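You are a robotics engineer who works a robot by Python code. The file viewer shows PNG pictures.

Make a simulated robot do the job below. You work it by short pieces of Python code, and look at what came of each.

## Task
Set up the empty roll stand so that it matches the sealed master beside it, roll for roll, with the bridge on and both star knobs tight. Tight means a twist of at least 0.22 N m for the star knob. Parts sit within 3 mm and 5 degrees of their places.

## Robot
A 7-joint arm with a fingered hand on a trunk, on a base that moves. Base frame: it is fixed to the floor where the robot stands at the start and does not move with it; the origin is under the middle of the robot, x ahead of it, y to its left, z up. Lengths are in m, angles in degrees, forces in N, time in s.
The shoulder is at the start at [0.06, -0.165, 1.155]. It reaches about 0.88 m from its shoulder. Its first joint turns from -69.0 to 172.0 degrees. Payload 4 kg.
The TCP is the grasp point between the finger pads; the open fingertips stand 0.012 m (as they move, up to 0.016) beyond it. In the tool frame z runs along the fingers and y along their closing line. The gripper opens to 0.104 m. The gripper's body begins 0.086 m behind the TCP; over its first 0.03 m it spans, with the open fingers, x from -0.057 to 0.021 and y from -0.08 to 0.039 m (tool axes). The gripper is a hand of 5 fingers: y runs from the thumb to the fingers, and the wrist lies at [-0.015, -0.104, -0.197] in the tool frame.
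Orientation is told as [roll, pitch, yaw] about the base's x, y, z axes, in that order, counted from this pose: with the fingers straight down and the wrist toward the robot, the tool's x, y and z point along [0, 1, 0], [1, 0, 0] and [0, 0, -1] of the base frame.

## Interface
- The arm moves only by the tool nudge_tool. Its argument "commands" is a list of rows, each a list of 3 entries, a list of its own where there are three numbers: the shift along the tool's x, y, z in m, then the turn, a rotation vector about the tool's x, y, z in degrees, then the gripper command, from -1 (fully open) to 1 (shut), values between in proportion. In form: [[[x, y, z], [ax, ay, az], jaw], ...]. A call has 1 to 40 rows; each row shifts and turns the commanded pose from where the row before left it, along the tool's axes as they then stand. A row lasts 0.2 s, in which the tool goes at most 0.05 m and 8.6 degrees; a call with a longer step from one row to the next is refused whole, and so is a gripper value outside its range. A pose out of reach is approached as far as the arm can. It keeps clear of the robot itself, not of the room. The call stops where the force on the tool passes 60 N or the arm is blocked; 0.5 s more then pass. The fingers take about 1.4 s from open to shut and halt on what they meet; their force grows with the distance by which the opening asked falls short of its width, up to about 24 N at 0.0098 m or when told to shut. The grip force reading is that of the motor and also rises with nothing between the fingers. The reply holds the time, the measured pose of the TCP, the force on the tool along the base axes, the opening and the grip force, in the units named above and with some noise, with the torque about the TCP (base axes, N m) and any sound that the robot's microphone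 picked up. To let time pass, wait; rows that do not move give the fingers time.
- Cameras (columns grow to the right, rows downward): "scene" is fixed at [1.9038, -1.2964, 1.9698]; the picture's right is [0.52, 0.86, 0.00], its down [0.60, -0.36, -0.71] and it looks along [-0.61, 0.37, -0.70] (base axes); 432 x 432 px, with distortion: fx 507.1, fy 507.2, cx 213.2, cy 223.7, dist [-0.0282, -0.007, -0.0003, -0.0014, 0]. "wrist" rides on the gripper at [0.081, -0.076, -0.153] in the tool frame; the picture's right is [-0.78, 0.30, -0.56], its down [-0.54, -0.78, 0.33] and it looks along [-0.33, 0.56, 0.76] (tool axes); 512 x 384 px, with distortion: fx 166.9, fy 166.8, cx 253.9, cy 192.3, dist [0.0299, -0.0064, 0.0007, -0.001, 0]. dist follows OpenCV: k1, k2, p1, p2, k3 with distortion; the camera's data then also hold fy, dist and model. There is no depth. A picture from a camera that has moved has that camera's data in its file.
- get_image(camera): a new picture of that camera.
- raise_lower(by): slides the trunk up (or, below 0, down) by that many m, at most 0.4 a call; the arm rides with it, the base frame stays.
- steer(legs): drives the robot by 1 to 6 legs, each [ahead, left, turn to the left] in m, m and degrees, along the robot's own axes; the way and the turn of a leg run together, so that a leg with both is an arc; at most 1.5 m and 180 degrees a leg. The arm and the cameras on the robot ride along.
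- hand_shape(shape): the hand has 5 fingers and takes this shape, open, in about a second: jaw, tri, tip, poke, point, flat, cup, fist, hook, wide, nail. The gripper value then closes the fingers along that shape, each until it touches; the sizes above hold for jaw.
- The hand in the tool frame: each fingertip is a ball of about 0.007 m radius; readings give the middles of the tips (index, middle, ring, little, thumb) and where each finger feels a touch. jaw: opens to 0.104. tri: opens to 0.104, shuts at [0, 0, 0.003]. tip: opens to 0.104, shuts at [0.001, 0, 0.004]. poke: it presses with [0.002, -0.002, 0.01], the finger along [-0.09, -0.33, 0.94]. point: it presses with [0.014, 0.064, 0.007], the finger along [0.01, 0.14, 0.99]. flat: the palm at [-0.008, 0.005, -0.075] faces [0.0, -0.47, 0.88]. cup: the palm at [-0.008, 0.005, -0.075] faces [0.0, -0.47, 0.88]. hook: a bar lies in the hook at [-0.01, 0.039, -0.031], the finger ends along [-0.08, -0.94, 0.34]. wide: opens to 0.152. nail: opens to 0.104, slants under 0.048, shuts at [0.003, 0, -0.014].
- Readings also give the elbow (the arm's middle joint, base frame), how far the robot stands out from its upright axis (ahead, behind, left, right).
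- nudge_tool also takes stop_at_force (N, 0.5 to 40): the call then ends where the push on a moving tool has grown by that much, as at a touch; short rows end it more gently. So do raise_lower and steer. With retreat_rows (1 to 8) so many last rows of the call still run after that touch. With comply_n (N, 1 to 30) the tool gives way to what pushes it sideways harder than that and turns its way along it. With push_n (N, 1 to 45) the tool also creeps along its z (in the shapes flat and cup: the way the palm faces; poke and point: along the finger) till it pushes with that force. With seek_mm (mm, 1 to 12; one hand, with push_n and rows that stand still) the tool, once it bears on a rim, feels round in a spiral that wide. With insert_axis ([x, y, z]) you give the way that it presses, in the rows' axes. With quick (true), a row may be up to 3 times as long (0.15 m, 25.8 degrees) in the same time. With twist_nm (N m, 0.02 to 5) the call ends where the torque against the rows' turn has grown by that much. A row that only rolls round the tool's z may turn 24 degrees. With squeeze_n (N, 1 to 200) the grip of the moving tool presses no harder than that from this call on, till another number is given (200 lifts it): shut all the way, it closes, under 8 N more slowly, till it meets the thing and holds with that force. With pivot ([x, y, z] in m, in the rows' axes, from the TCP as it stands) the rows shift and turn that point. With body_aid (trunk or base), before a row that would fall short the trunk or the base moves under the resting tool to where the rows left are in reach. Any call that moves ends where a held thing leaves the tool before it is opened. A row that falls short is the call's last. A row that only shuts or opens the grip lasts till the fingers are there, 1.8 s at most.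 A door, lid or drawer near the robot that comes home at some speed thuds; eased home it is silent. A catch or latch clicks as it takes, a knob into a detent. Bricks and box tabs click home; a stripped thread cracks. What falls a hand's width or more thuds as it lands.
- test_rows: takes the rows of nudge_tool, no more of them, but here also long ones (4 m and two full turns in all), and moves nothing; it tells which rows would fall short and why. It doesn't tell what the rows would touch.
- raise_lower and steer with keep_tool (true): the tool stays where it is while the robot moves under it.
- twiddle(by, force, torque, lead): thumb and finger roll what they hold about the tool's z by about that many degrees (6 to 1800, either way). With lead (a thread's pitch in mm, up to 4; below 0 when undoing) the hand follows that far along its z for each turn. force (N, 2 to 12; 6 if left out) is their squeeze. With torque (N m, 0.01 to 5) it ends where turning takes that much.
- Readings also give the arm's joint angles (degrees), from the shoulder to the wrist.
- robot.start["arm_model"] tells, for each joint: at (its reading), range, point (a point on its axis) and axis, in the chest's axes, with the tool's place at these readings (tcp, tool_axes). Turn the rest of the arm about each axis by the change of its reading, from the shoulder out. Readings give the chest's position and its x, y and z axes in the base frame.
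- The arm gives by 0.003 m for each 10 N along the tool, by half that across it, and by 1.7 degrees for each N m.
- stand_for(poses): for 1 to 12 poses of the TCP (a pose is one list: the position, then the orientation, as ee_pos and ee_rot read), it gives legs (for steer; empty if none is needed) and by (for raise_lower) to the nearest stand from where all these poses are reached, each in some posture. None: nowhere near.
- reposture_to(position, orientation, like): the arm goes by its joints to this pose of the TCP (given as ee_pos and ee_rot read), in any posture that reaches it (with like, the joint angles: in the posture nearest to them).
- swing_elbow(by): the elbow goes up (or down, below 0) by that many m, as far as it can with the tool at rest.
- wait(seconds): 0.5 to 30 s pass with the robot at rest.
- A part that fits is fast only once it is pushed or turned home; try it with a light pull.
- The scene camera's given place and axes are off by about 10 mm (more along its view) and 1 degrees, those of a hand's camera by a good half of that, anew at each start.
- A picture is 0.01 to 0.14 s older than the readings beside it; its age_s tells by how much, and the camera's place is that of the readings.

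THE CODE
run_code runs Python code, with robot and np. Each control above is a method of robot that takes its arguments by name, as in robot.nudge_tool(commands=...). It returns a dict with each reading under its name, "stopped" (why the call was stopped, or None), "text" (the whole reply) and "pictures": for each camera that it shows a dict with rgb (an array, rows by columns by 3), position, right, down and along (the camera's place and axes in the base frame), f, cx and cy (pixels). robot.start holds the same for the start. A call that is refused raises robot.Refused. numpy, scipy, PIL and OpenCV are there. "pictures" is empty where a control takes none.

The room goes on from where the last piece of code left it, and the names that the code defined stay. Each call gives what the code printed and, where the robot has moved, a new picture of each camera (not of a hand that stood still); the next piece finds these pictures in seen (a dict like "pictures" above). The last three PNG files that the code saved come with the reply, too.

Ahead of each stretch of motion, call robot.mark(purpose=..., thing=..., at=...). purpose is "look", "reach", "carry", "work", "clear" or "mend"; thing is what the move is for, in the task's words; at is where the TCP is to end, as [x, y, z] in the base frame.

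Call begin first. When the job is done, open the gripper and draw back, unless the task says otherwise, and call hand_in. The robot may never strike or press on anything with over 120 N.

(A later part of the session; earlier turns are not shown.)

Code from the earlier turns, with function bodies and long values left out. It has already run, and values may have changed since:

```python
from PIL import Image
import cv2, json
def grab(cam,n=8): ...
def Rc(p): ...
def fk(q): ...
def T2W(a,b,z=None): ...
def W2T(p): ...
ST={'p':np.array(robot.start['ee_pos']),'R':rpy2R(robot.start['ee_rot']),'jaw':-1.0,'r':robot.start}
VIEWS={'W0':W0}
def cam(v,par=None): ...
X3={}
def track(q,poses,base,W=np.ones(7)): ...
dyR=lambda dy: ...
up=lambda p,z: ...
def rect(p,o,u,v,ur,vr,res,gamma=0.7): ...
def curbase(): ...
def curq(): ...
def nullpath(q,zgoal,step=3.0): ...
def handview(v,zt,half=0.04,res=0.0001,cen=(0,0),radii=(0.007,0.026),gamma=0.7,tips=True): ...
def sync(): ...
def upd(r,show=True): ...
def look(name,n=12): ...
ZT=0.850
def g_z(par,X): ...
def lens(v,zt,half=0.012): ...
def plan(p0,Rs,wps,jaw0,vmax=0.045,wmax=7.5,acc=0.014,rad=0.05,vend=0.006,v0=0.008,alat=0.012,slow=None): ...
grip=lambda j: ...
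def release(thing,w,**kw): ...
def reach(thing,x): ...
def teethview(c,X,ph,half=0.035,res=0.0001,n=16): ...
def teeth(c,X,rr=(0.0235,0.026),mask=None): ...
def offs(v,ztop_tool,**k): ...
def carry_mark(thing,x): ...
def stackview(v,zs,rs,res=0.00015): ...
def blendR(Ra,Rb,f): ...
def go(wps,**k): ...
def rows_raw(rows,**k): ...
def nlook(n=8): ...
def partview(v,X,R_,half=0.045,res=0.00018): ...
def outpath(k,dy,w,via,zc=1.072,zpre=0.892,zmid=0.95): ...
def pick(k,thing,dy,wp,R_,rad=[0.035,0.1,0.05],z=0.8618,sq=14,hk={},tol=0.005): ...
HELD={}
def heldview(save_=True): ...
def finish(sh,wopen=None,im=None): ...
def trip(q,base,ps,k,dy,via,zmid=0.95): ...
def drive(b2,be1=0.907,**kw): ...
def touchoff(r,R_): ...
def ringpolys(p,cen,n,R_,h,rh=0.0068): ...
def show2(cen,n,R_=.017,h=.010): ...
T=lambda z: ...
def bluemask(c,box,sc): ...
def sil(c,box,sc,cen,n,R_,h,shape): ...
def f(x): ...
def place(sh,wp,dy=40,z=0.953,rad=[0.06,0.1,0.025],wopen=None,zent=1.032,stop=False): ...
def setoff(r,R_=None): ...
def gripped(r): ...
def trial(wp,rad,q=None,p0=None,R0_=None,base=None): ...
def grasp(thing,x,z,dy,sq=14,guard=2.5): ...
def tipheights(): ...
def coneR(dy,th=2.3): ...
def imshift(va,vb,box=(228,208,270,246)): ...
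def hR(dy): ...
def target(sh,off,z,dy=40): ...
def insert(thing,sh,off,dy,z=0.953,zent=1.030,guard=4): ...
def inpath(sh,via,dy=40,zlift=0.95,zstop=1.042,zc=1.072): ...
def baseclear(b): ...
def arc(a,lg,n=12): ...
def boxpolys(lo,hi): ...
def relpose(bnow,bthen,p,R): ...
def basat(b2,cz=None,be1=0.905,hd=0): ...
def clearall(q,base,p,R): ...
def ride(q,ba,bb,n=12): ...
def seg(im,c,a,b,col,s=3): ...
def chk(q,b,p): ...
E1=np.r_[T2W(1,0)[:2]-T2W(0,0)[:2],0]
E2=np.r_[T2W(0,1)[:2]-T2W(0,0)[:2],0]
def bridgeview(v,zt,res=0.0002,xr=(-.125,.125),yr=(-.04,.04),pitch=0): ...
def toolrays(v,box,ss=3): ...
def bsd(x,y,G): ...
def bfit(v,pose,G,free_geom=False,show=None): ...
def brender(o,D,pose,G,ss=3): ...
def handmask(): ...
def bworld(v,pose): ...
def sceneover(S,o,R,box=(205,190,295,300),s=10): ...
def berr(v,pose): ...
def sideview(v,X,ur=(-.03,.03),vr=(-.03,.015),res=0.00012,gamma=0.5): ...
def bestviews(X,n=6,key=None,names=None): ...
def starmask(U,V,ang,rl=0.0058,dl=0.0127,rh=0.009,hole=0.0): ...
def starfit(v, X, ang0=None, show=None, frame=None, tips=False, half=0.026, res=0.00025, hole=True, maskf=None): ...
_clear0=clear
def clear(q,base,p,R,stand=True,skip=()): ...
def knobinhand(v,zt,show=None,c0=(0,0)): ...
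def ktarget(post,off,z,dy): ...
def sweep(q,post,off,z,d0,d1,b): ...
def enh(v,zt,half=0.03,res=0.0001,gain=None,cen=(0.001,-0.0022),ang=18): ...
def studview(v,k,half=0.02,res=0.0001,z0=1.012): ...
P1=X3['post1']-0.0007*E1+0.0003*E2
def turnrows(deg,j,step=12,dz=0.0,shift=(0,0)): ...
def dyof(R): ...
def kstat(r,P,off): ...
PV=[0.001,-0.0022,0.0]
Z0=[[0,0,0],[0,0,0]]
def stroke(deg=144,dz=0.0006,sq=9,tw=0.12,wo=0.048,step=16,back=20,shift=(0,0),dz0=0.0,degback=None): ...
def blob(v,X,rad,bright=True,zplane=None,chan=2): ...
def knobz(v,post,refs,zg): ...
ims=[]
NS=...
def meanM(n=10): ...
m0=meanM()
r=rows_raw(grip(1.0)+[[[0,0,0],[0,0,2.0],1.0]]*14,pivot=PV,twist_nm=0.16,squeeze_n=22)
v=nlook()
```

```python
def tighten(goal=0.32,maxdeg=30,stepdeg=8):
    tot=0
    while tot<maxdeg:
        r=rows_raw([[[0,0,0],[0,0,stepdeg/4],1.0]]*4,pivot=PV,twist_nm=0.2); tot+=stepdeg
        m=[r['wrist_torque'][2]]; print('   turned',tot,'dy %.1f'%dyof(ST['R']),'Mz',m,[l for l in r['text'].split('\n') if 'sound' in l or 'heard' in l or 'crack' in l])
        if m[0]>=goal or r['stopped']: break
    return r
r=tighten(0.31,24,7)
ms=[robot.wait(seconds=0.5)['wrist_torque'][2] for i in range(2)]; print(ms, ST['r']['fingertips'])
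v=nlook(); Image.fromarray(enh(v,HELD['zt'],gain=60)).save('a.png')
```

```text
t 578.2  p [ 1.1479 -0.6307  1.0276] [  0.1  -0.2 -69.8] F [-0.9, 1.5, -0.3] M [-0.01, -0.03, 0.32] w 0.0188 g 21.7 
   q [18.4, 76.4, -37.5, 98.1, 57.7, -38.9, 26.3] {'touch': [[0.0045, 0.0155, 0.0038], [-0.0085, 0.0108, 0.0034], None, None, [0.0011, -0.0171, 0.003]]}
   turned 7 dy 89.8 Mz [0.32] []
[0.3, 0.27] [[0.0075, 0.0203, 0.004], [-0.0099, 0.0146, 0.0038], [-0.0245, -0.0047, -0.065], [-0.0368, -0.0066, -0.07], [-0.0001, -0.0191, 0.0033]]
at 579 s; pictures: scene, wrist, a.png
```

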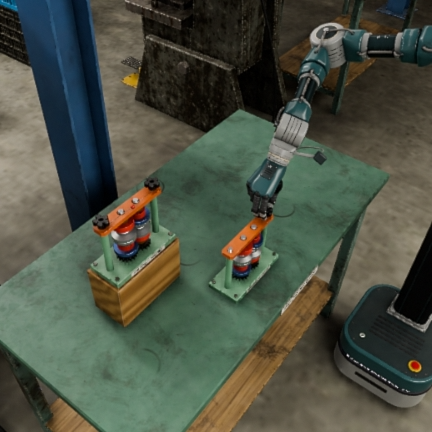

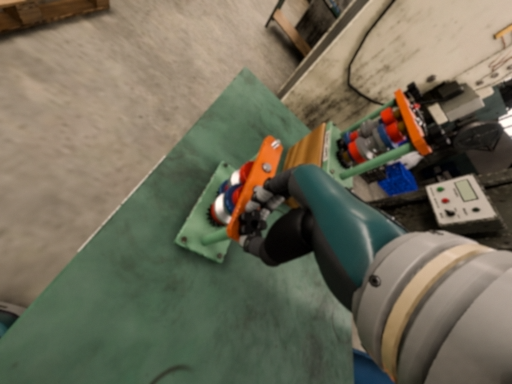

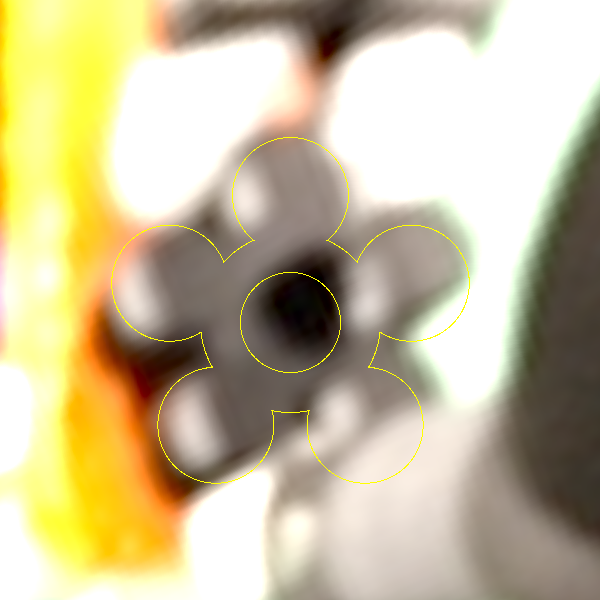

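```python
r=rows_raw([[[0,0,0],[0,0,1.0],1.0]]*3,pivot=PV,twist_nm=0.15); print([l for l in r['text'].split('\n') if 'sound' in l or 'heard' in l or 'crack' in l])
r=release('star knob',0.054); print(r['wrist_torque'])
X3['knob2']=up(T2W(0.1874,0.7992),0.8695); K2=up(X3['knob2'],0.8665)
b0=curbase(); q0=curq(); print(W2T(b0),b0[3])
# lobes of knob2 at 41.9 deg -> lobe along +y for dy = 41.9-180+72k
for dy in (77.9,):
  for b2 in (0.35,0.4,0.45,0.5):
    for cz in (1.40,1.36,1.32,1.28):
        b=basat(b2,cz,0.905); pre=up(T2W(0.185,0.76),0.90+b0[3]-cz+0.04)
        pp,RR=relpose(b0,b,pre,dyR(dy))
        wp=[(up(ST['p'],1.058),ST['R'],None),(pp,RR,None)]
        q,s=trial(wp,0.02); cl,p1,R1=ride(q,b0,(*b[:3],b0[3])); p1=p1+[0,0,cz-b0[3]]
        q2,s2=trial([(up(K2,0.90),dyR(dy),None),(K2,None,None)],0.02,q=q,p0=p1,R0_=R1,base=b)
        if chk(q2,b,K2)<0.001: print(dy,b2,cz,s,'|',cl,'\n     ',s2,clearall(q2,b,K2,dyR(dy))[:3])
```

```text
t 580.2  p [ 1.149  -0.6301  1.0292] [  0.3  -0.1 -72.8] F [-0.5, 0.4, -0.1] M [0.01, -0.03, 0.36] w 0.0188 g 21.9 
   q [17.9, 76.1, -37.0, 98.8, 54.5, -40.3, 31.4] {'touch': [[0.0064, 0.016, 0.004], [-0.0072, 0.0102, 0.0042], None, None, [0.0013, -0.0169, 0.0029]]}
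[]
t 581.9  p [ 1.1486 -0.6308  1.0285] [  0.3  -0.1 -73.5] F [0.6, 0.0, 0.3] M [0.0, 0.0, -0.03] w 0.0543 g 0.0 
   q [17.9, 76.0, -36.9, 99.0, 53.8, -40.8, 32.4] {'mean force': [0.02, 0.41, -0.04]}
[0.0, 0.0, -0.03]
[0.9071 0.0923] 1.4036
77.9 0.35 1.28 n12 q[ 18  83 -39  47 127 -41 -45] margin 36 j5 maxj2 91 clear (0.019, 'h6-sh1') | (np.float64(0.073), 'h6-block') 
      n5 q[ 38  64 -39  21 113 -46 -56] margin 19 j4 maxj2 80 clear (0.028, 'h10-block') [(0.028, 'h10-block'), (0.043, 'h10-master'), (0.044, 'h1-block')]
77.9 0.4 1.32 n12 q[ 18  88 -60  51 158 -32 -64] margin 6 j5 maxj2 94 clear (0.02, 'h6-sh1') | (np.float64(0.066), 'h6-block') 
      n5 q[ 29  70 -58  28 145 -39 -66] margin 9 j5 maxj2 85 clear (0.028, 'h10-block') [(0.028, 'h10-block'), (0.043, 'h10-master'), (0.044, 'h1-block')]
77.9 0.4 1.28 n12 q[ 27  93 -66  55 154 -33 -58] margin 10 j5 maxj2 97 clear (0.02, 'h6-sh1') | (np.float64(0.073), 'h6-block') 
      n5 q[ 30  78 -62  39 145 -36 -59] margin 12 j5 maxj2 91 clear (0.028, 'h10-block') [(0.028, 'h10-block'), (0.043, 'h10-master'), (0.044, 'h1-block')]
77.9 0.45 1.36 n13 q[ 29  89 -87  51 187 -31 -86] margin -22 j5 maxj2 95 clear (0.019, 'h6-sh1') | (np.float64(0.063), 'h1-block') 
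      n5 q[ 30  70 -85  27 184 -37 -85] margin -21 j5 maxj2 86 clear (0.028, 'h10-block') [(0.028, 'h10-block'), (0.043, 'h10-master'), (0.044, 'h1-block')]
77.9 0.45 1.32 n13 q[ 41  94 -93  57 176 -31 -77] margin -11 j5 maxj2 98 clear (0.019, 'h6-sh1') | (np.float64(0.066), 'h6-block') 
      n5 q[ 37  79 -92  40 183 -32 -82] margin -18 j5 maxj2 92 clear (0.028, 'h10-block') [(0.028, 'h10-block'), (0.043, 'h10-master'), (0.044, 'h1-block')]
77.9 0.45 1.28 n13 q[ 46  99 -91  61 163 -32 -67] margin 0 j5 maxj2 101 clear (0.019, 'h6-sh1') | (np.float64(0.073), 'h6-block') 
      n5 q[ 43  86 -93  48 174 -31 -75] margin -9 j5 maxj2 97 clear (0.028, 'h10-block') [(0.028, 'h10-block'), (0.043, 'h10-master'), (0.044, 'h1-block')]
77.9 0.5 1.4 n14 q[  46   86 -121   48  217  -36 -107] margin -52 j5 maxj2 96 clear (0.019, 'h6-sh1') | (np.float64(0.055), 'h1-block') 
      n5 q[  29   64 -120   17  229  -45  -99] margin -64 j5 maxj2 83 clear (0.028, 'h10-block') [(0.028, 'h10-block'), (0.043, 'h10-master'), (0.044, 'h1-block')]
77.9 0.5 1.36 n14 q[  64   94 -127   55  197  -32  -96] margin -32 j5 maxj2 98 clear (0.019, 'h6-sh1') | (np.float64(0.063), 'h1-block') 
      n5 q[  46   75 -130   37  226  -38 -105] margin -62 j5 maxj2 91 clear (0.028, 'h10-block') [(0.028, 'h10-block'), (0.043, 'h10-master'), (0.044, 'h1-block')]
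77.9 0.5 1.32 n13 q[  67  100 -118   61  174  -31  -80] margin -10 j5 maxj2 102 clear (0.02, 'h6-sh1') | (np.float64(0.066), 'h6-block') 
      n5 q[  60   83 -131   47  211  -33 -100] margin -46 j5 maxj2 98 clear (0.028, 'h10-block') [(0.028, 'h10-block'), (0.043, 'h10-master'), (0.044, 'h1-block')]
77.9 0.5 1.28 n13 q[  64  105 -107   65  161  -33  -70] margin 3 j5 maxj2 105 clear (0.02, 'h6-sh1') | (np.float64(0.073), 'h6-block') 
      n5 q[  68   91 -125   54  187  -30  -86] margin -22 j5 maxj2 103 clear (0.028, 'h10-block') [(0.028, 'h10-block'), (0.043, 'h10-master'), (0.044, 'h1-block')]
at 582 s; pictures: scene, wrist
```

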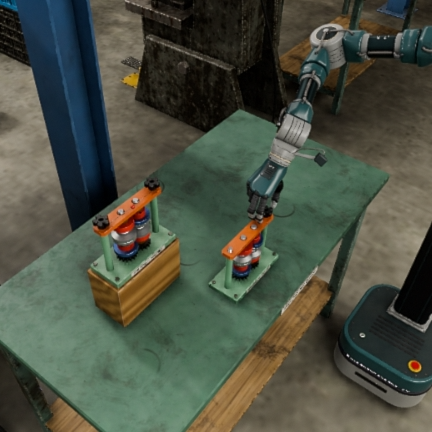

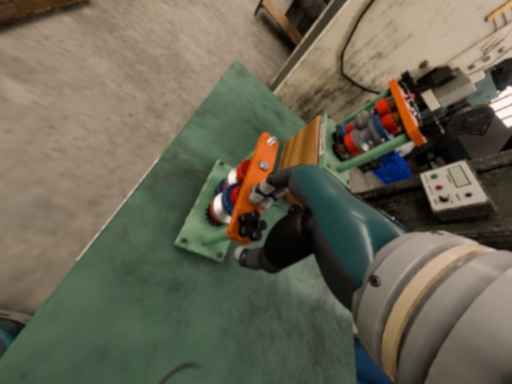

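```python
ez=fk(q0)[2][3][2]; dy=77.9
for drop in (0.08,0.12):
  qn=nullpath(q0,ez-drop,1.0)[-1]; print('drop',drop,np.round(qn))
  for b2,cz in ((0.33,1.24),(0.35,1.26),(0.38,1.29),(0.45,1.34)):
        b=basat(b2,cz,0.905); pre=up(T2W(0.185,0.76),0.90+b0[3]-cz+0.04)
        pp,RR=relpose(b0,b,pre,dyR(dy))
        wp=[(up(ST['p'],1.06),ST['R'],None),(pp,RR,None)]
        q,s=trial(wp,0.02,q=qn); cl,p1,R1=ride(q,b0,(*b[:3],b0[3])); p1=p1+[0,0,cz-b0[3]]
        q2,s2=trial([(up(K2,0.90),dyR(dy),None),(K2,None,None)],0.02,q=q,p0=p1,R0_=R1,base=b)
        print(b2,cz,s,'|',cl,'\n     ',s2,chk(q2,b,K2),clearall(q2,b,K2,dyR(dy))[:2])
        # back: lift, trunk up, over post2
        q3,s3=trial([(up(K2,0.90),dyR(dy),None),(up(T2W(0.19,0.76),0.93),None,None)],0.02,q=q2,p0=K2,R0_=dyR(dy),base=b); b3=(*b[:3],1.41)
        q4,s4=trial([(up(T2W(0.36,0.68),1.075),dyR(80),None),(up(X3['post2'],1.06),dyR(85),None)],0.08,q=q3,p0=up(T2W(0.19,0.76),0.93+1.41-cz),R0_=dyR(dy),base=b3); print('      back',s4)
        q5,s5=sweep(q4,'post2',HELD['off'],1.04,85,168,b3); q6,s6=sweep(q5,'post2',HELD['off'],1.035,168,24,b3); print('      ',s6,np.round(q5),np.round(q6))
```

```text
drop 0.08 [  2.  61.  -7.  99.  50. -54.  18.]
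0.33 1.24 n12 q[ 11  72   4  47  87 -58 -36] margin 44 j4 maxj2 73 clear (0.019, 'h6-sh1') | (np.float64(0.081), 'h1-master') 
      n5 q[ 37  61  -7  25  78 -55 -49] margin 23 j4 maxj2 70 clear (0.028, 'h10-block') 0.0 [(0.028, 'h10-block'), (0.043, 'h10-master')]
      back n11 q[-25  61  18 114  50 -56  21] margin 25 j1 maxj2 72 clear (0.03, 'h5-master')
       j2max 68 j6 -98..-43 j4 79..116 maxstep 15 [ 11.  63. -10.  80. 101. -83. -86.] [ -2.  41.   1. 114.   7. -98.  73.]
0.35 1.26 n12 q[  0  72  11  49  90 -56 -37] margin 44 j4 maxj2 72 clear (0.019, 'h6-sh1') | (np.float64(0.081), 'h1-master') 
      n5 q[ 29  61  -4  28  82 -53 -49] margin 26 j4 maxj2 70 clear (0.028, 'h10-block') 0.0 [(0.028, 'h10-block'), (0.043, 'h10-master')]
      back n10 q[-31  59  23 116  50 -56  20] margin 21 j1 maxj2 71 clear (0.028, 'h5-master')
       j2max 69 j6 -98..-43 j4 83..119 maxstep 15 [  4.  66.  -7.  84. 104. -80. -86.] [ -7.  41.   4. 117.   6. -98.  73.]
0.38 1.29 n12 q[-11  69  21  51  92 -54 -40] margin 42 j1 maxj2 69 clear (0.02, 'h6-sh1') | (np.float64(0.07), 'h6-block') 
      n5 q[ 19  61   2  31  85 -51 -52] margin 28 j4 maxj2 68 clear (0.028, 'h10-block') 0.0 [(0.028, 'h10-block'), (0.043, 'h10-master')]
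      back n11 q[-39  55  30 120  50 -56  18] margin 16 j1 maxj2 68 clear (0.029, 'h6-block')
       j2max 71 j6 -97..-43 j4 88..123 maxstep 14 [-10.  71.  -1.  89. 110. -75. -88.] [-13.  39.   9. 122.   6. -98.  71.]
0.45 1.34 n13 q[-26  62  34  54  93 -52 -47] margin 32 j1 maxj2 68 clear (0.02, 'h6-sh1') | (np.float64(0.066), 'h5-block') 
      n5 q[  2  58  16  34  91 -49 -59] margin 32 j4 maxj2 62 clear (0.028, 'h10-block') 0.0 [(0.028, 'h10-block'), (0.043, 'h10-master')]
      back n11 q[-52  45  42 128  53 -55  10] margin 5 j1 maxj2 60 clear (0.014, 'h6-block')
       j2max 70 j6 -95..-45 j4 98..132 maxstep 13 [-45.  70.  29.  99. 112. -72. -90.] [-25.  27.  22. 132.   1. -95.  61.]
drop 0.12 [  1.  53.   1.  99.  46. -61.  11.]
0.33 1.24 n12 q[ 13  68  13  47  77 -63 -36] margin 44 j4 maxj2 68 clear (0.019, 'h6-sh1') | (np.float64(0.081), 'h1-master') 
      n5 q[ 37  59   1  25  71 -57 -49] margin 23 j4 maxj2 66 clear (0.028, 'h10-block') 0.0 [(0.028, 'h10-block'), (0.043, 'h10-master')]
      back n11 q[-19  51  20 114  47 -65  12] margin 30 j4 maxj2 67 clear (0.03, 'h5-master')
       j2max 60 j6 -98..-56 j4 79..116 maxstep 12 [ 10.  59.  -4.  80.  96. -87. -85.] [ -1.  32.   8. 114.  -1. -99.  63.]
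0.35 1.26 n12 q[  4  67  19  49  79 -61 -38] margin 44 j4 maxj2 67 clear (0.019, 'h6-sh1') | (np.float64(0.081), 'h1-master') 
      n5 q[ 29  59   5  28  74 -55 -50] margin 26 j4 maxj2 66 clear (0.028, 'h10-block') 0.0 [(0.028, 'h10-block'), (0.043, 'h10-master')]
      back n10 q[-24  49  25 116  48 -65  11] margin 27 j4 maxj2 65 clear (0.028, 'h5-master')
       j2max 61 j6 -98..-55 j4 83..119 maxstep 12 [  3.  62.  -1.  84.  99. -85. -85.] [ -5.  31.  10. 117.  -1. -99.  62.]
0.38 1.29 n12 q[ -6  65  27  51  81 -59 -40] margin 44 j4 maxj2 64 clear (0.02, 'h6-sh1') | (np.float64(0.07), 'h6-block') 
      n5 q[ 19  58  11  31  77 -54 -53] margin 28 j4 maxj2 64 clear (0.028, 'h10-block') 0.0 [(0.028, 'h10-block'), (0.043, 'h10-master')]
      back n11 q[-31  46  31 120  49 -64   9] margin 23 j4 maxj2 62 clear (0.029, 'h6-block')
       j2max 64 j6 -98..-55 j4 88..123 maxstep 12 [ -9.  64.   6.  89. 102. -82. -86.] [-10.  28.  15. 122.  -2. -98.  60.]
0.45 1.34 n13 q[-20  58  39  54  84 -57 -48] margin 40 j1 maxj2 58 clear (0.02, 'h6-sh1') | (np.float64(0.066), 'h5-block') 
      n5 q[  3  56  23  34  82 -52 -60] margin 32 j4 maxj2 58 clear (0.028, 'h10-block') 0.0 [(0.028, 'h10-block'), (0.043, 'h10-master')]
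      back n11 q[-44  37  42 128  52 -63   2] margin 15 j1 maxj2 56 clear (0.014, 'h6-block')
       j2max 63 j6 -94..-55 j4 98..132 maxstep 11 [-36.  63.  27.  99. 104. -79. -88.] [-21.  19.  25. 132.  -3. -95.  51.]
at 582 s; pictures: none, as the robot has not moved
```

```python
reach('star knob',K2)
r=upd(robot.swing_elbow(by=-0.12))
b0=curbase(); cz=1.282; b=basat(0.37,cz,0.905); pre=up(T2W(0.183,0.755),0.925+b0[3]-cz)
pp,RR=relpose(b0,b,pre,dyR(dy))
wp=[(up(ST['p'],1.064),ST['R'],None),(pp,RR,None)]
q,s=trial(wp,0.02); cl,p1,R1=ride(q,b0,(*b[:3],b0[3])); print(s,cl,W2T(pp),pp[2])
if cl[0]>0.04 and q[1]<72:
    r=go(wp,rad=0.02,vend=0.012)
    if not r['stopped'] and np.linalg.norm(ST['p']-pp)<0.01:
        r=drive(0.37,0.905)
        e=W2T(ST['p']); print(clearall(curq(),(*curbase()[:3],cz),up(ST['p'],ST['p'][2]+cz-curbase()[3]),ST['R']))
        if e[1]<0.775 and e[0]<0.197:
            r=upd(robot.raise_lower(by=float(cz-curbase()[3])))
            v=nlook(); sh=[]; X,a=starfit(v,X3['knob2'],show=sh); print(v,np.round((X-K2)*1e3,1),a); Image.fromarray(sh[0]).save('a.png')
```

```text
t 583.3  p [ 1.1487 -0.6303  1.0283] [  0.5  -0.  -73.4] F [0.2, -0.3, 0.4] M [0.03, -0.04, 0.01] w 0.0543 g 0.0 
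   q [0.8, 54.1, 0.2, 98.9, 47.4, -59.6, 12.3] {}
n12 q[ -3  65  23  49  82 -58 -41] margin 43 j4 maxj2 65 clear (0.02, 'h6-sh1') (np.float64(0.07), 'h6-block') [0.1835 0.4737] 1.0474
t 586.5  p [ 0.8084 -0.6264  1.0483] [ -0.3  -0.4 -81.9] F [-0.2, 0.0, -0.4] M [0.01, 0.0, 0.01] w 0.0543 g 0.0 
   q [-5.0, 65.2, 25.0, 51.1, 81.6, -57.7, -40.2] {}
t 589.3  p [ 0.9083 -0.8933  1.0476] [ -0.3  -0.3 -81.6] F [0.3, -0.1, 0.0] M [0.01, 0.01, 0.01] w 0.0543 g 0.1 
   q [-5.0, 65.2, 25.0, 51.2, 81.6, -57.7, -40.1] {}
   base [0.9048 0.375 ] -0.0 hand [0.1819 0.7604]
[(0.057, 'h1-block'), (0.063, 'h5-block'), (0.069, 'h6-block'), (0.079, 'h3-block')]
t 591.3  p [ 0.9097 -0.8929  0.9273] [ -0.3  -0.4 -81.6] F [1.0, -0.4, 0.5] M [0.0, 0.01, -0.01] w 0.0543 g 0.0 
   q [-4.6, 65.0, 24.8, 50.8, 81.5, -57.6, -40.4] {}
W143 [ 0.1 -0.7  3. ] 36.974033260965896
at 591 s; pictures: scene, wrist, a.png
```

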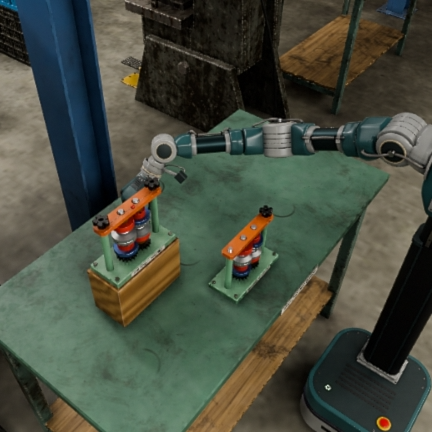

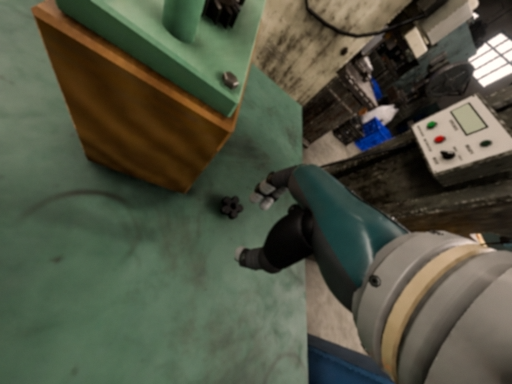

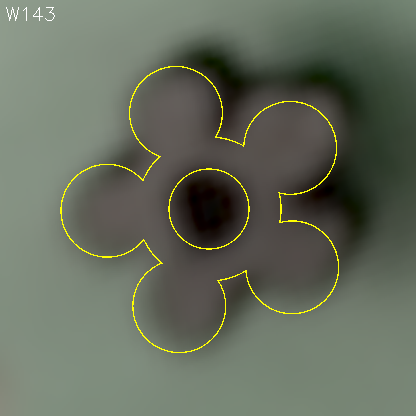

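```python
K2=up((X+K2)/2,0.8665)
wp=[(up(K2,0.895),dyR(77.5),None),(K2,None,None)]
q2,s=trial(wp,0.015); print(s,clearall(q2,curbase(),K2,dyR(77.5)))
r=go(wp,rad=0.015,kw=dict(stop_at_force=4),vmax=0.012)
if not r['stopped'] and abs(ST['p'][2]-0.8665)<0.0025:
    r=rows_raw(grip(1.0)*2,squeeze_n=10)
    if r['grasp_force']<5: r=rows_raw(grip(1.0)*2,squeeze_n=10)
    v=nlook(); sh=[]; zt=ST['p'][2]-0.8695; off,a=knobinhand(v,zt,sh,(0.001,-0.002)); print(v,np.round(off*1e3,1),a,zt,r['fingertips'])
    Image.fromarray(np.hstack([enh(v,zt,gain=70,cen=off),handview(v,zt,0.03,0.0001,cen=off,radii=(0.005,0.0185))])).save('a.png')
    HELD.update(k='knob2',thing='star knob',zt=zt,off=off,R=(0.005,0.0185),zb=ST['p'][2]-ZT)
```

```text
n5 q[ 21  59   9  31  77 -54 -51] margin 28 j4 maxj2 64 clear (0.027, 'h10-block') [(0.027, 'h10-block'), (0.042, 'h10-master'), (0.044, 'h1-block'), (0.051, 'h0-block')]
t 595.6  p [ 0.9237 -0.9271  0.8663] [  0.1  -0.  -82.1] F [-0.9, -0.3, -0.8] M [-0.02, -0.02, 0.02] w 0.0543 g 0.0 
   q [19.5, 59.3, 9.8, 32.5, 76.6, -53.8, -50.1] {}
t 597.4  p [ 0.9264 -0.9285  0.8656] [  0.1   0.  -82.1] F [0.4, 0.3, 0.7] M [0.01, 0.03, 0.03] w 0.0246 g 5.8 
   q [19.5, 59.3, 9.7, 32.6, 76.5, -53.9, -50.0] {'mean force': [0.17, -0.13, -0.08], 'touch': [None, [-0.0074, 0.0063, 0.0047], None, None, [-0.0007, -0.0199, 0.0028]]}
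W144 [ 2.3 -5.3] 12.614708921164961 -0.003863025412156662 [[0.0092, 0.0195, 0.0043], [-0.0091, 0.0105, 0.0058], [-0.0249, -0.007, -0.0564], [-0.0362, -0.0087, -0.0621], [0.0, -0.0277, 0.0023]]
at 597 s; pictures: scene, wrist, a.png
```

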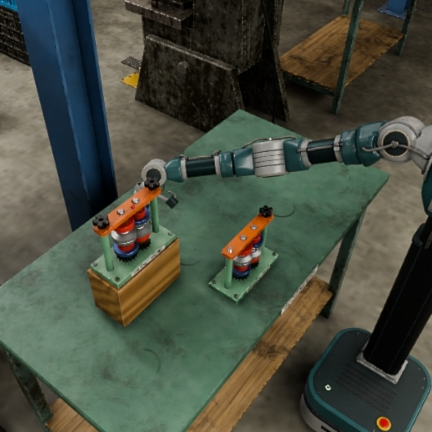

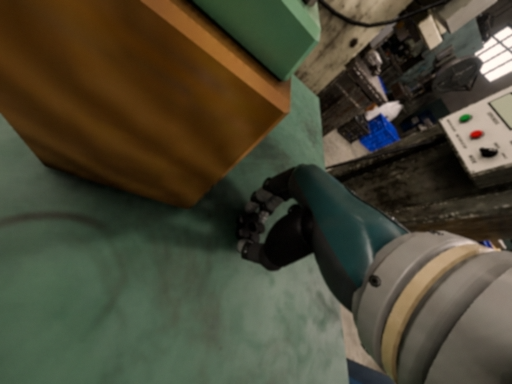

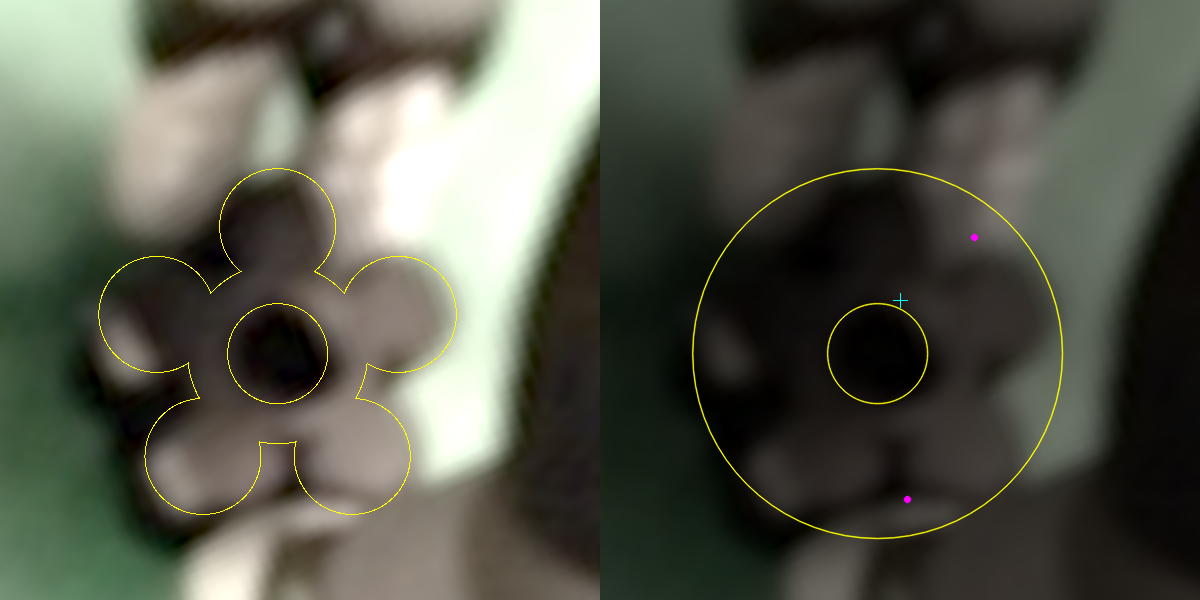

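```python
r=rows_raw(grip(1.0)*3,squeeze_n=12)
v=nlook(); sh=[]; zt=HELD['zt']; off,a=knobinhand(v,zt,sh,HELD['off']); print(v,np.round(off*1e3,1),a,zt,r['fingertips'])
Image.fromarray(np.hstack([enh(v,zt,gain=70,cen=off),handview(v,zt,0.03,0.0001,cen=off,radii=(0.005,0.0185))])).save('a.png')
```

```text
t 598.4  p [ 0.9264 -0.9285  0.8657] [  0.1   0.  -82.1] F [0.7, -0.3, -0.2] M [-0.01, -0.02, 0.04] w 0.0226 g 7.9 
   q [19.5, 59.3, 9.7, 32.6, 76.5, -53.9, -50.0] {'mean force': [0.0, 0.21, -0.17], 'touch': [[0.006, 0.0134, 0.0042], [-0.0085, 0.0074, 0.0037], None, None, [-0.001, -0.0195, 0.0033]]}
W145 [ 1.2 -3.6] 15.164090305509585 -0.003863025412156662 [[0.0081, 0.0184, 0.0045], [-0.0084, 0.0123, 0.0047], [-0.0247, -0.0072, -0.063], [-0.036, -0.0062, -0.0679], [0.0006, -0.0233, 0.0028]]
at 598 s; pictures: scene, wrist, a.png
```

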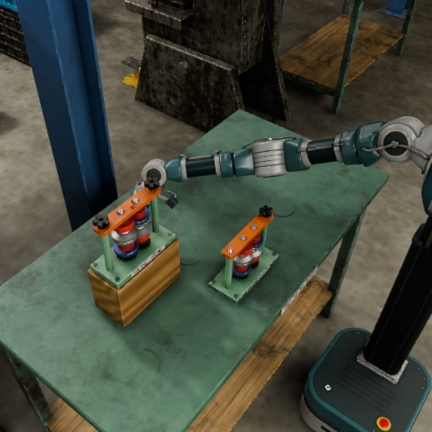

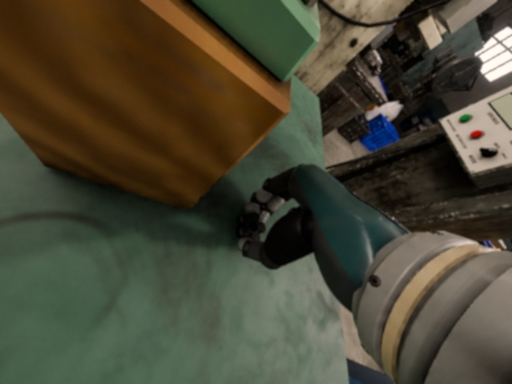

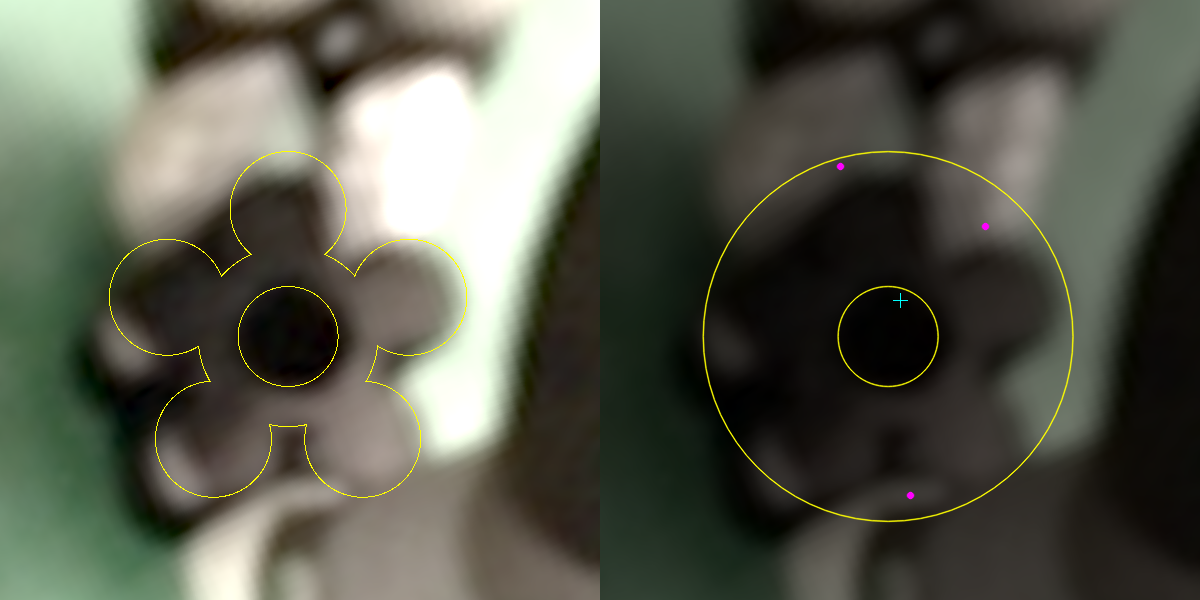

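```python
off=np.array([0.0012,-0.0032]); HELD['off']=off; b=curbase(); b3=(*b[:3],1.412); dzt=1.412-b[3]
wpa=[(up(ST['p'],0.895),ST['R'],None),(up(T2W(0.187,0.755),0.93),None,None)]
q3,s3=trial(wpa,0.02); print(s3)
wpb=[(up(T2W(0.36,0.67),1.072),dyR(80),None),(ktarget('post2',off,1.06,90)-0.01*E1,dyR(90),None)]
q4,s4=trial(wpb,0.08,q=q3,p0=wpa[-1][0]+[0,0,dzt],R0_=ST['R'],base=b3); print(s4)
for d0,d1 in ((168,24),(228,12),(236,20)):
    q5,s5=sweep(q4,'post2',off,1.05,90,d0,b3); q6,s6=sweep(q5,'post2',off,1.03,d0,d1,b3); print(d0,d1,s5,'|',s6,np.round(q5),np.round(q6))
    ds=np.arange(d0,d1-1,-12); Q=track(q5,[(ktarget('post2',off,1.029,d),dyR(d)) for d in ds],b3)
    print('    ',min((_clear0(a,b3,ktarget('post2',off,1.029,d),dyR(d),False),int(d)) for a,d in zip(Q,ds)))
```

```text
n5 q[ -6  65  26  52  82 -58 -40] margin 30 j4 maxj2 64 clear (0.027, 'h10-block')
n11 q[-30  49  31 116  55 -62   2] margin 25 j1 maxj2 63 clear (0.036, 'h5-master')
168 24 j2max 64 j6 -83..-58 j4 88..116 maxstep 13 | j2max 62 j6 -96..-54 j4 86..121 maxstep 12 [ -7.  65.   6.  89. 102. -83. -85.] [-10.  28.  14. 120.  -2. -97.  59.]
     ((np.float64(0.037), 'fa-master'), 168)
228 12 j2max 64 j6 -115..-58 j4 78..116 maxstep 11 | j2max 63 j6 -114..-53 j4 76..121 maxstep 12 [  24.   59.  -22.   79.   89. -116. -130.] [  -5.   25.   12.  118.   -9. -104.   67.]
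     ((np.float64(0.024), 'fa-master'), 192)
236 20 j2max 64 j6 -118..-58 j4 78..116 maxstep 11 | j2max 63 j6 -116..-53 j4 76..121 maxstep 12 [  27.   59.  -25.   79.   86. -119. -137.] [ -8.  27.  13. 120.  -4. -99.  62.]
     ((np.float64(0.023), 'fa-master'), 188)
at 598 s; pictures: none, as the robot has not moved
```

```python
P2=X3['post2']+0.0002*E1+0.0010*E2; X3['post2u']=P2
tt=ktarget('post2u',off,1.050,156)
carry_mark('star knob',up(tt,1.036))
r=go(wpa,rad=0.02,v0=0.004,vend=0.012,slow=lambda a:0.012 if a[2]<0.88 else 1)
if not r['stopped'] and gripped(r):
    r=upd(robot.raise_lower(by=float(1.410-curbase()[3])))
    wp=[(up(T2W(0.36,0.67),1.072),dyR(80),None),(ktarget('post2u',off,1.062,100)-0.012*E1,dyR(100),None),(tt,dyR(156),None)]
    q,s=trial(wp,[0.08,0.006]); print(s)
    if gripped(r) and q[1]<75:
        r=go(wp,rad=[0.08,0.006],vmax=0.04,wmax=8); print(r['fingertips'])
        v=nlook(16); sh=[]; o2,a=knobinhand(v,HELD['zt'],sh,off); print(v,np.round(o2*1e3,1),a); kstat(r,P2,o2)
        Image.fromarray(np.hstack([enh(v,HELD['zt'],gain=60,cen=o2),cv2.resize(studview(v,'post2',0.03),(600,600))])).save('a.png')
```

```text
t 600.6  p [ 0.9116 -0.8861  0.931 ] [ -0.1   0.  -82.1] F [-0.1, 0.3, 0.2] M [-0.01, -0.02, -0.02] w 0.0215 g 8.4 
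   q [-8.0, 64.9, 27.6, 53.5, 80.9, -58.2, -38.2] {'touch': [[0.0069, 0.0131, 0.0046], [-0.0087, 0.0074, 0.0043], None, None, [-0.0012, -0.0185, 0.0031]]}
t 602.6  p [ 0.9106 -0.8869  1.0559] [  0.1  -0.1 -82.1] F [0.1, -0.4, -0.7] M [0.0, 0.01, 0.0] w 0.0219 g 8.4 
   q [-9.0, 65.5, 27.1, 53.7, 82.3, -57.5, -38.0] {'touch': [[0.0071, 0.0127, 0.0044], [-0.009, 0.0089, 0.0037], None, None, [-0.001, -0.02, 0.0028]]}
n25 q[-14  64  12  93 101 -76 -74] margin 24 j1 maxj2 64 clear (0.03, 'h4-bridge')
t 608.4  p [ 1.2102 -0.7833  1.0507] [ 0.1  0.1 -3.7] F [-0.4, -0.2, -0.9] M [-0.02, -0.03, -0.03] w 0.0228 g 8.6 
   q [-15.9, 65.4, 13.6, 94.2, 100.9, -75.4, -72.9] {'touch': [[0.0066, 0.0127, 0.004], [-0.0075, 0.0082, 0.0031], None, None, [-0.0014, -0.0192, 0.0029]]}
[[0.0083, 0.0171, 0.0043], [-0.0084, 0.0123, 0.0047], [-0.0251, -0.0034, -0.0654], [-0.0374, -0.0047, -0.0706], [-0.0001, -0.0236, 0.0035]]
W146 [ 1.3 -4.3] 21.888687895143228
   dy 156.0 axis err [-1.3 -1.4] z 1.0507 Ftable [-0.4  0.  -0.9] Ftool [-0.2 -0.4] Mz -0.03
at 608 s; pictures: scene, wrist, a.png
```

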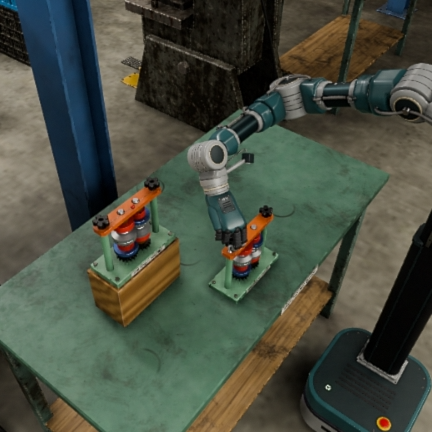

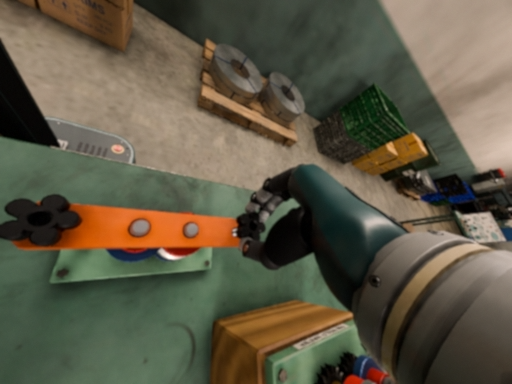

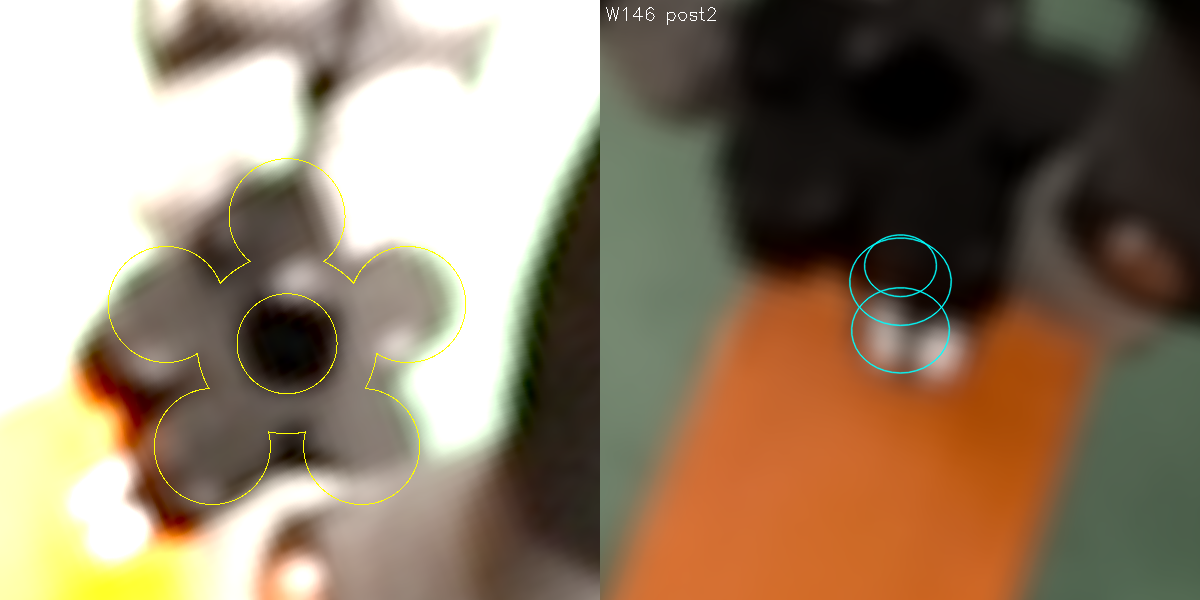

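```python
HELD['off']=np.array([0.0012,-0.0033]); P1=P2
p=ST['p']+0.0002*E1+0.0010*E2
r=go([(up(p,1.046),ST['R'],None),(up(p,1.032),None,None)],kw=dict(stop_at_force=3),vmax=0.003,v0=0.002,vend=0.002,rad=0.002); print(r['fingertips']); kstat(r,P2,HELD['off'])
v=nlook(); print(v,'knob bottom',ST['p'][2]-HELD['zb'])
Image.fromarray(np.hstack([enh(v,HELD['zt'],gain=60,cen=o2),cv2.resize(studview(v,'post2',0.03),(600,600))])).save('a.png')
```

```text
t 610.4 stopped in row 7: the force on the tool changed by as much as was asked; the commanded pose now lies on the row's line, as far along as the tool got p [ 1.2114 -0.7843  1.0354] [-0.   0.  -3.8] F [-0.9, -0.4, 1.2] M [-0.04, -0.03, -0.02] w 0.0223 g 11.1 
   q [-14.5, 64.7, 10.5, 92.6, 100.5, -73.8, -74.4] {'touch': [[0.0068, 0.0113, 0.0038], [-0.0061, 0.0086, 0.0045], None, None, [-0.0015, -0.0203, 0.0032]]}
[[0.0083, 0.0171, 0.0043], [-0.0077, 0.0111, 0.0037], [-0.0251, -0.0034, -0.0654], [-0.0374, -0.0047, -0.0706], [-0.0001, -0.0236, 0.0035]]
   dy 155.9 axis err [0.4 0.6] z 1.0354 Ftable [-1.   0.1  1.2] Ftool [-0.5 -0.9] Mz -0.02
W147 knob bottom 1.019789549750573
at 610 s; pictures: scene, wrist, a.png
```

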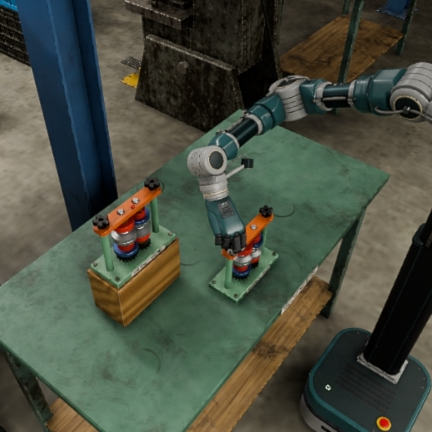

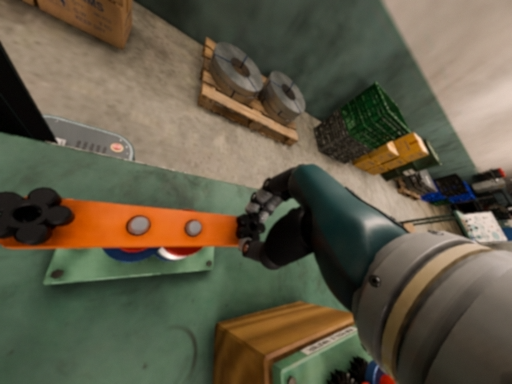

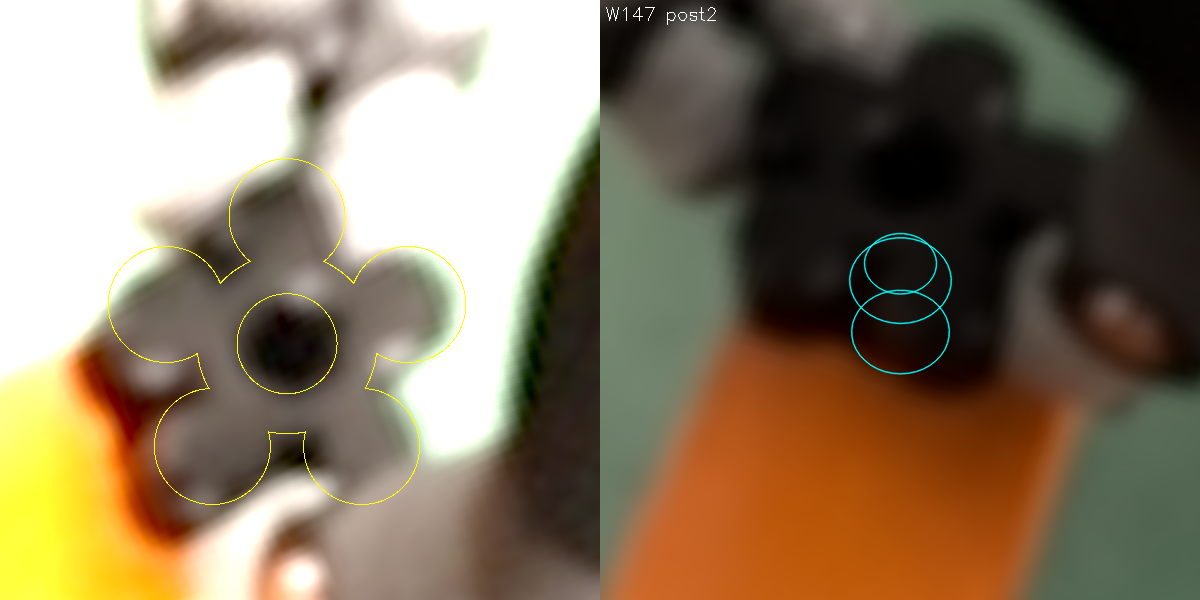

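```python
robot.mark(purpose='work',thing='star knob',at=[float(a) for a in up(ST['p'],1.029)])
PV=[0.0012,-0.0036,0.0]; j=ST['jaw']
r=rows_raw(turnrows(144,j,10)+[Z0+[j]]*3,push_n=3,twist_nm=0.15,pivot=PV); kstat(r,P2,HELD['off']); print(r['fingertips'])
v=nlook(); Image.fromarray(np.hstack([enh(v,HELD['zt'],gain=60,cen=o2),cv2.resize(studview(v,'post2',0.03),(600,600))])).save('a.png')
print(knobz(v,'post2',[('sh2',1.0155,0.007)],ST['p'][2]+0.003))
```

```text
t 614.6  p [ 1.205  -0.784   1.0348] [   0.2   -0.3 -147.3] F [-4.0, 1.5, 2.7] M [-0.03, 0.05, 0.03] w 0.0203 g 12.0 
   q [-5.0, 28.6, 10.7, 119.4, -6.7, -106.2, 69.3] {'mean force': [-4.07, 0.92, 2.6], 'touch': [[0.0055, 0.0136, 0.0046], [-0.0077, 0.009, 0.0047], None, None, [0.0004, -0.0184, 0.0033]]}
   dy 12.3 axis err [0.6 1. ] z 1.0348 Ftable [-3.5 -2.3  2.6] Ftool [-3.   2.9] Mz 0.03
[[0.0085, 0.0178, 0.0047], [-0.0097, 0.0118, 0.0055], [-0.0251, -0.0034, -0.0654], [-0.0374, -0.0047, -0.0706], [-0.001, -0.0237, 0.0032]]
(np.float64(1.0511), np.float64(5.3), [array([13.2,  2.7])])
at 615 s; pictures: scene, wrist, a.png
```

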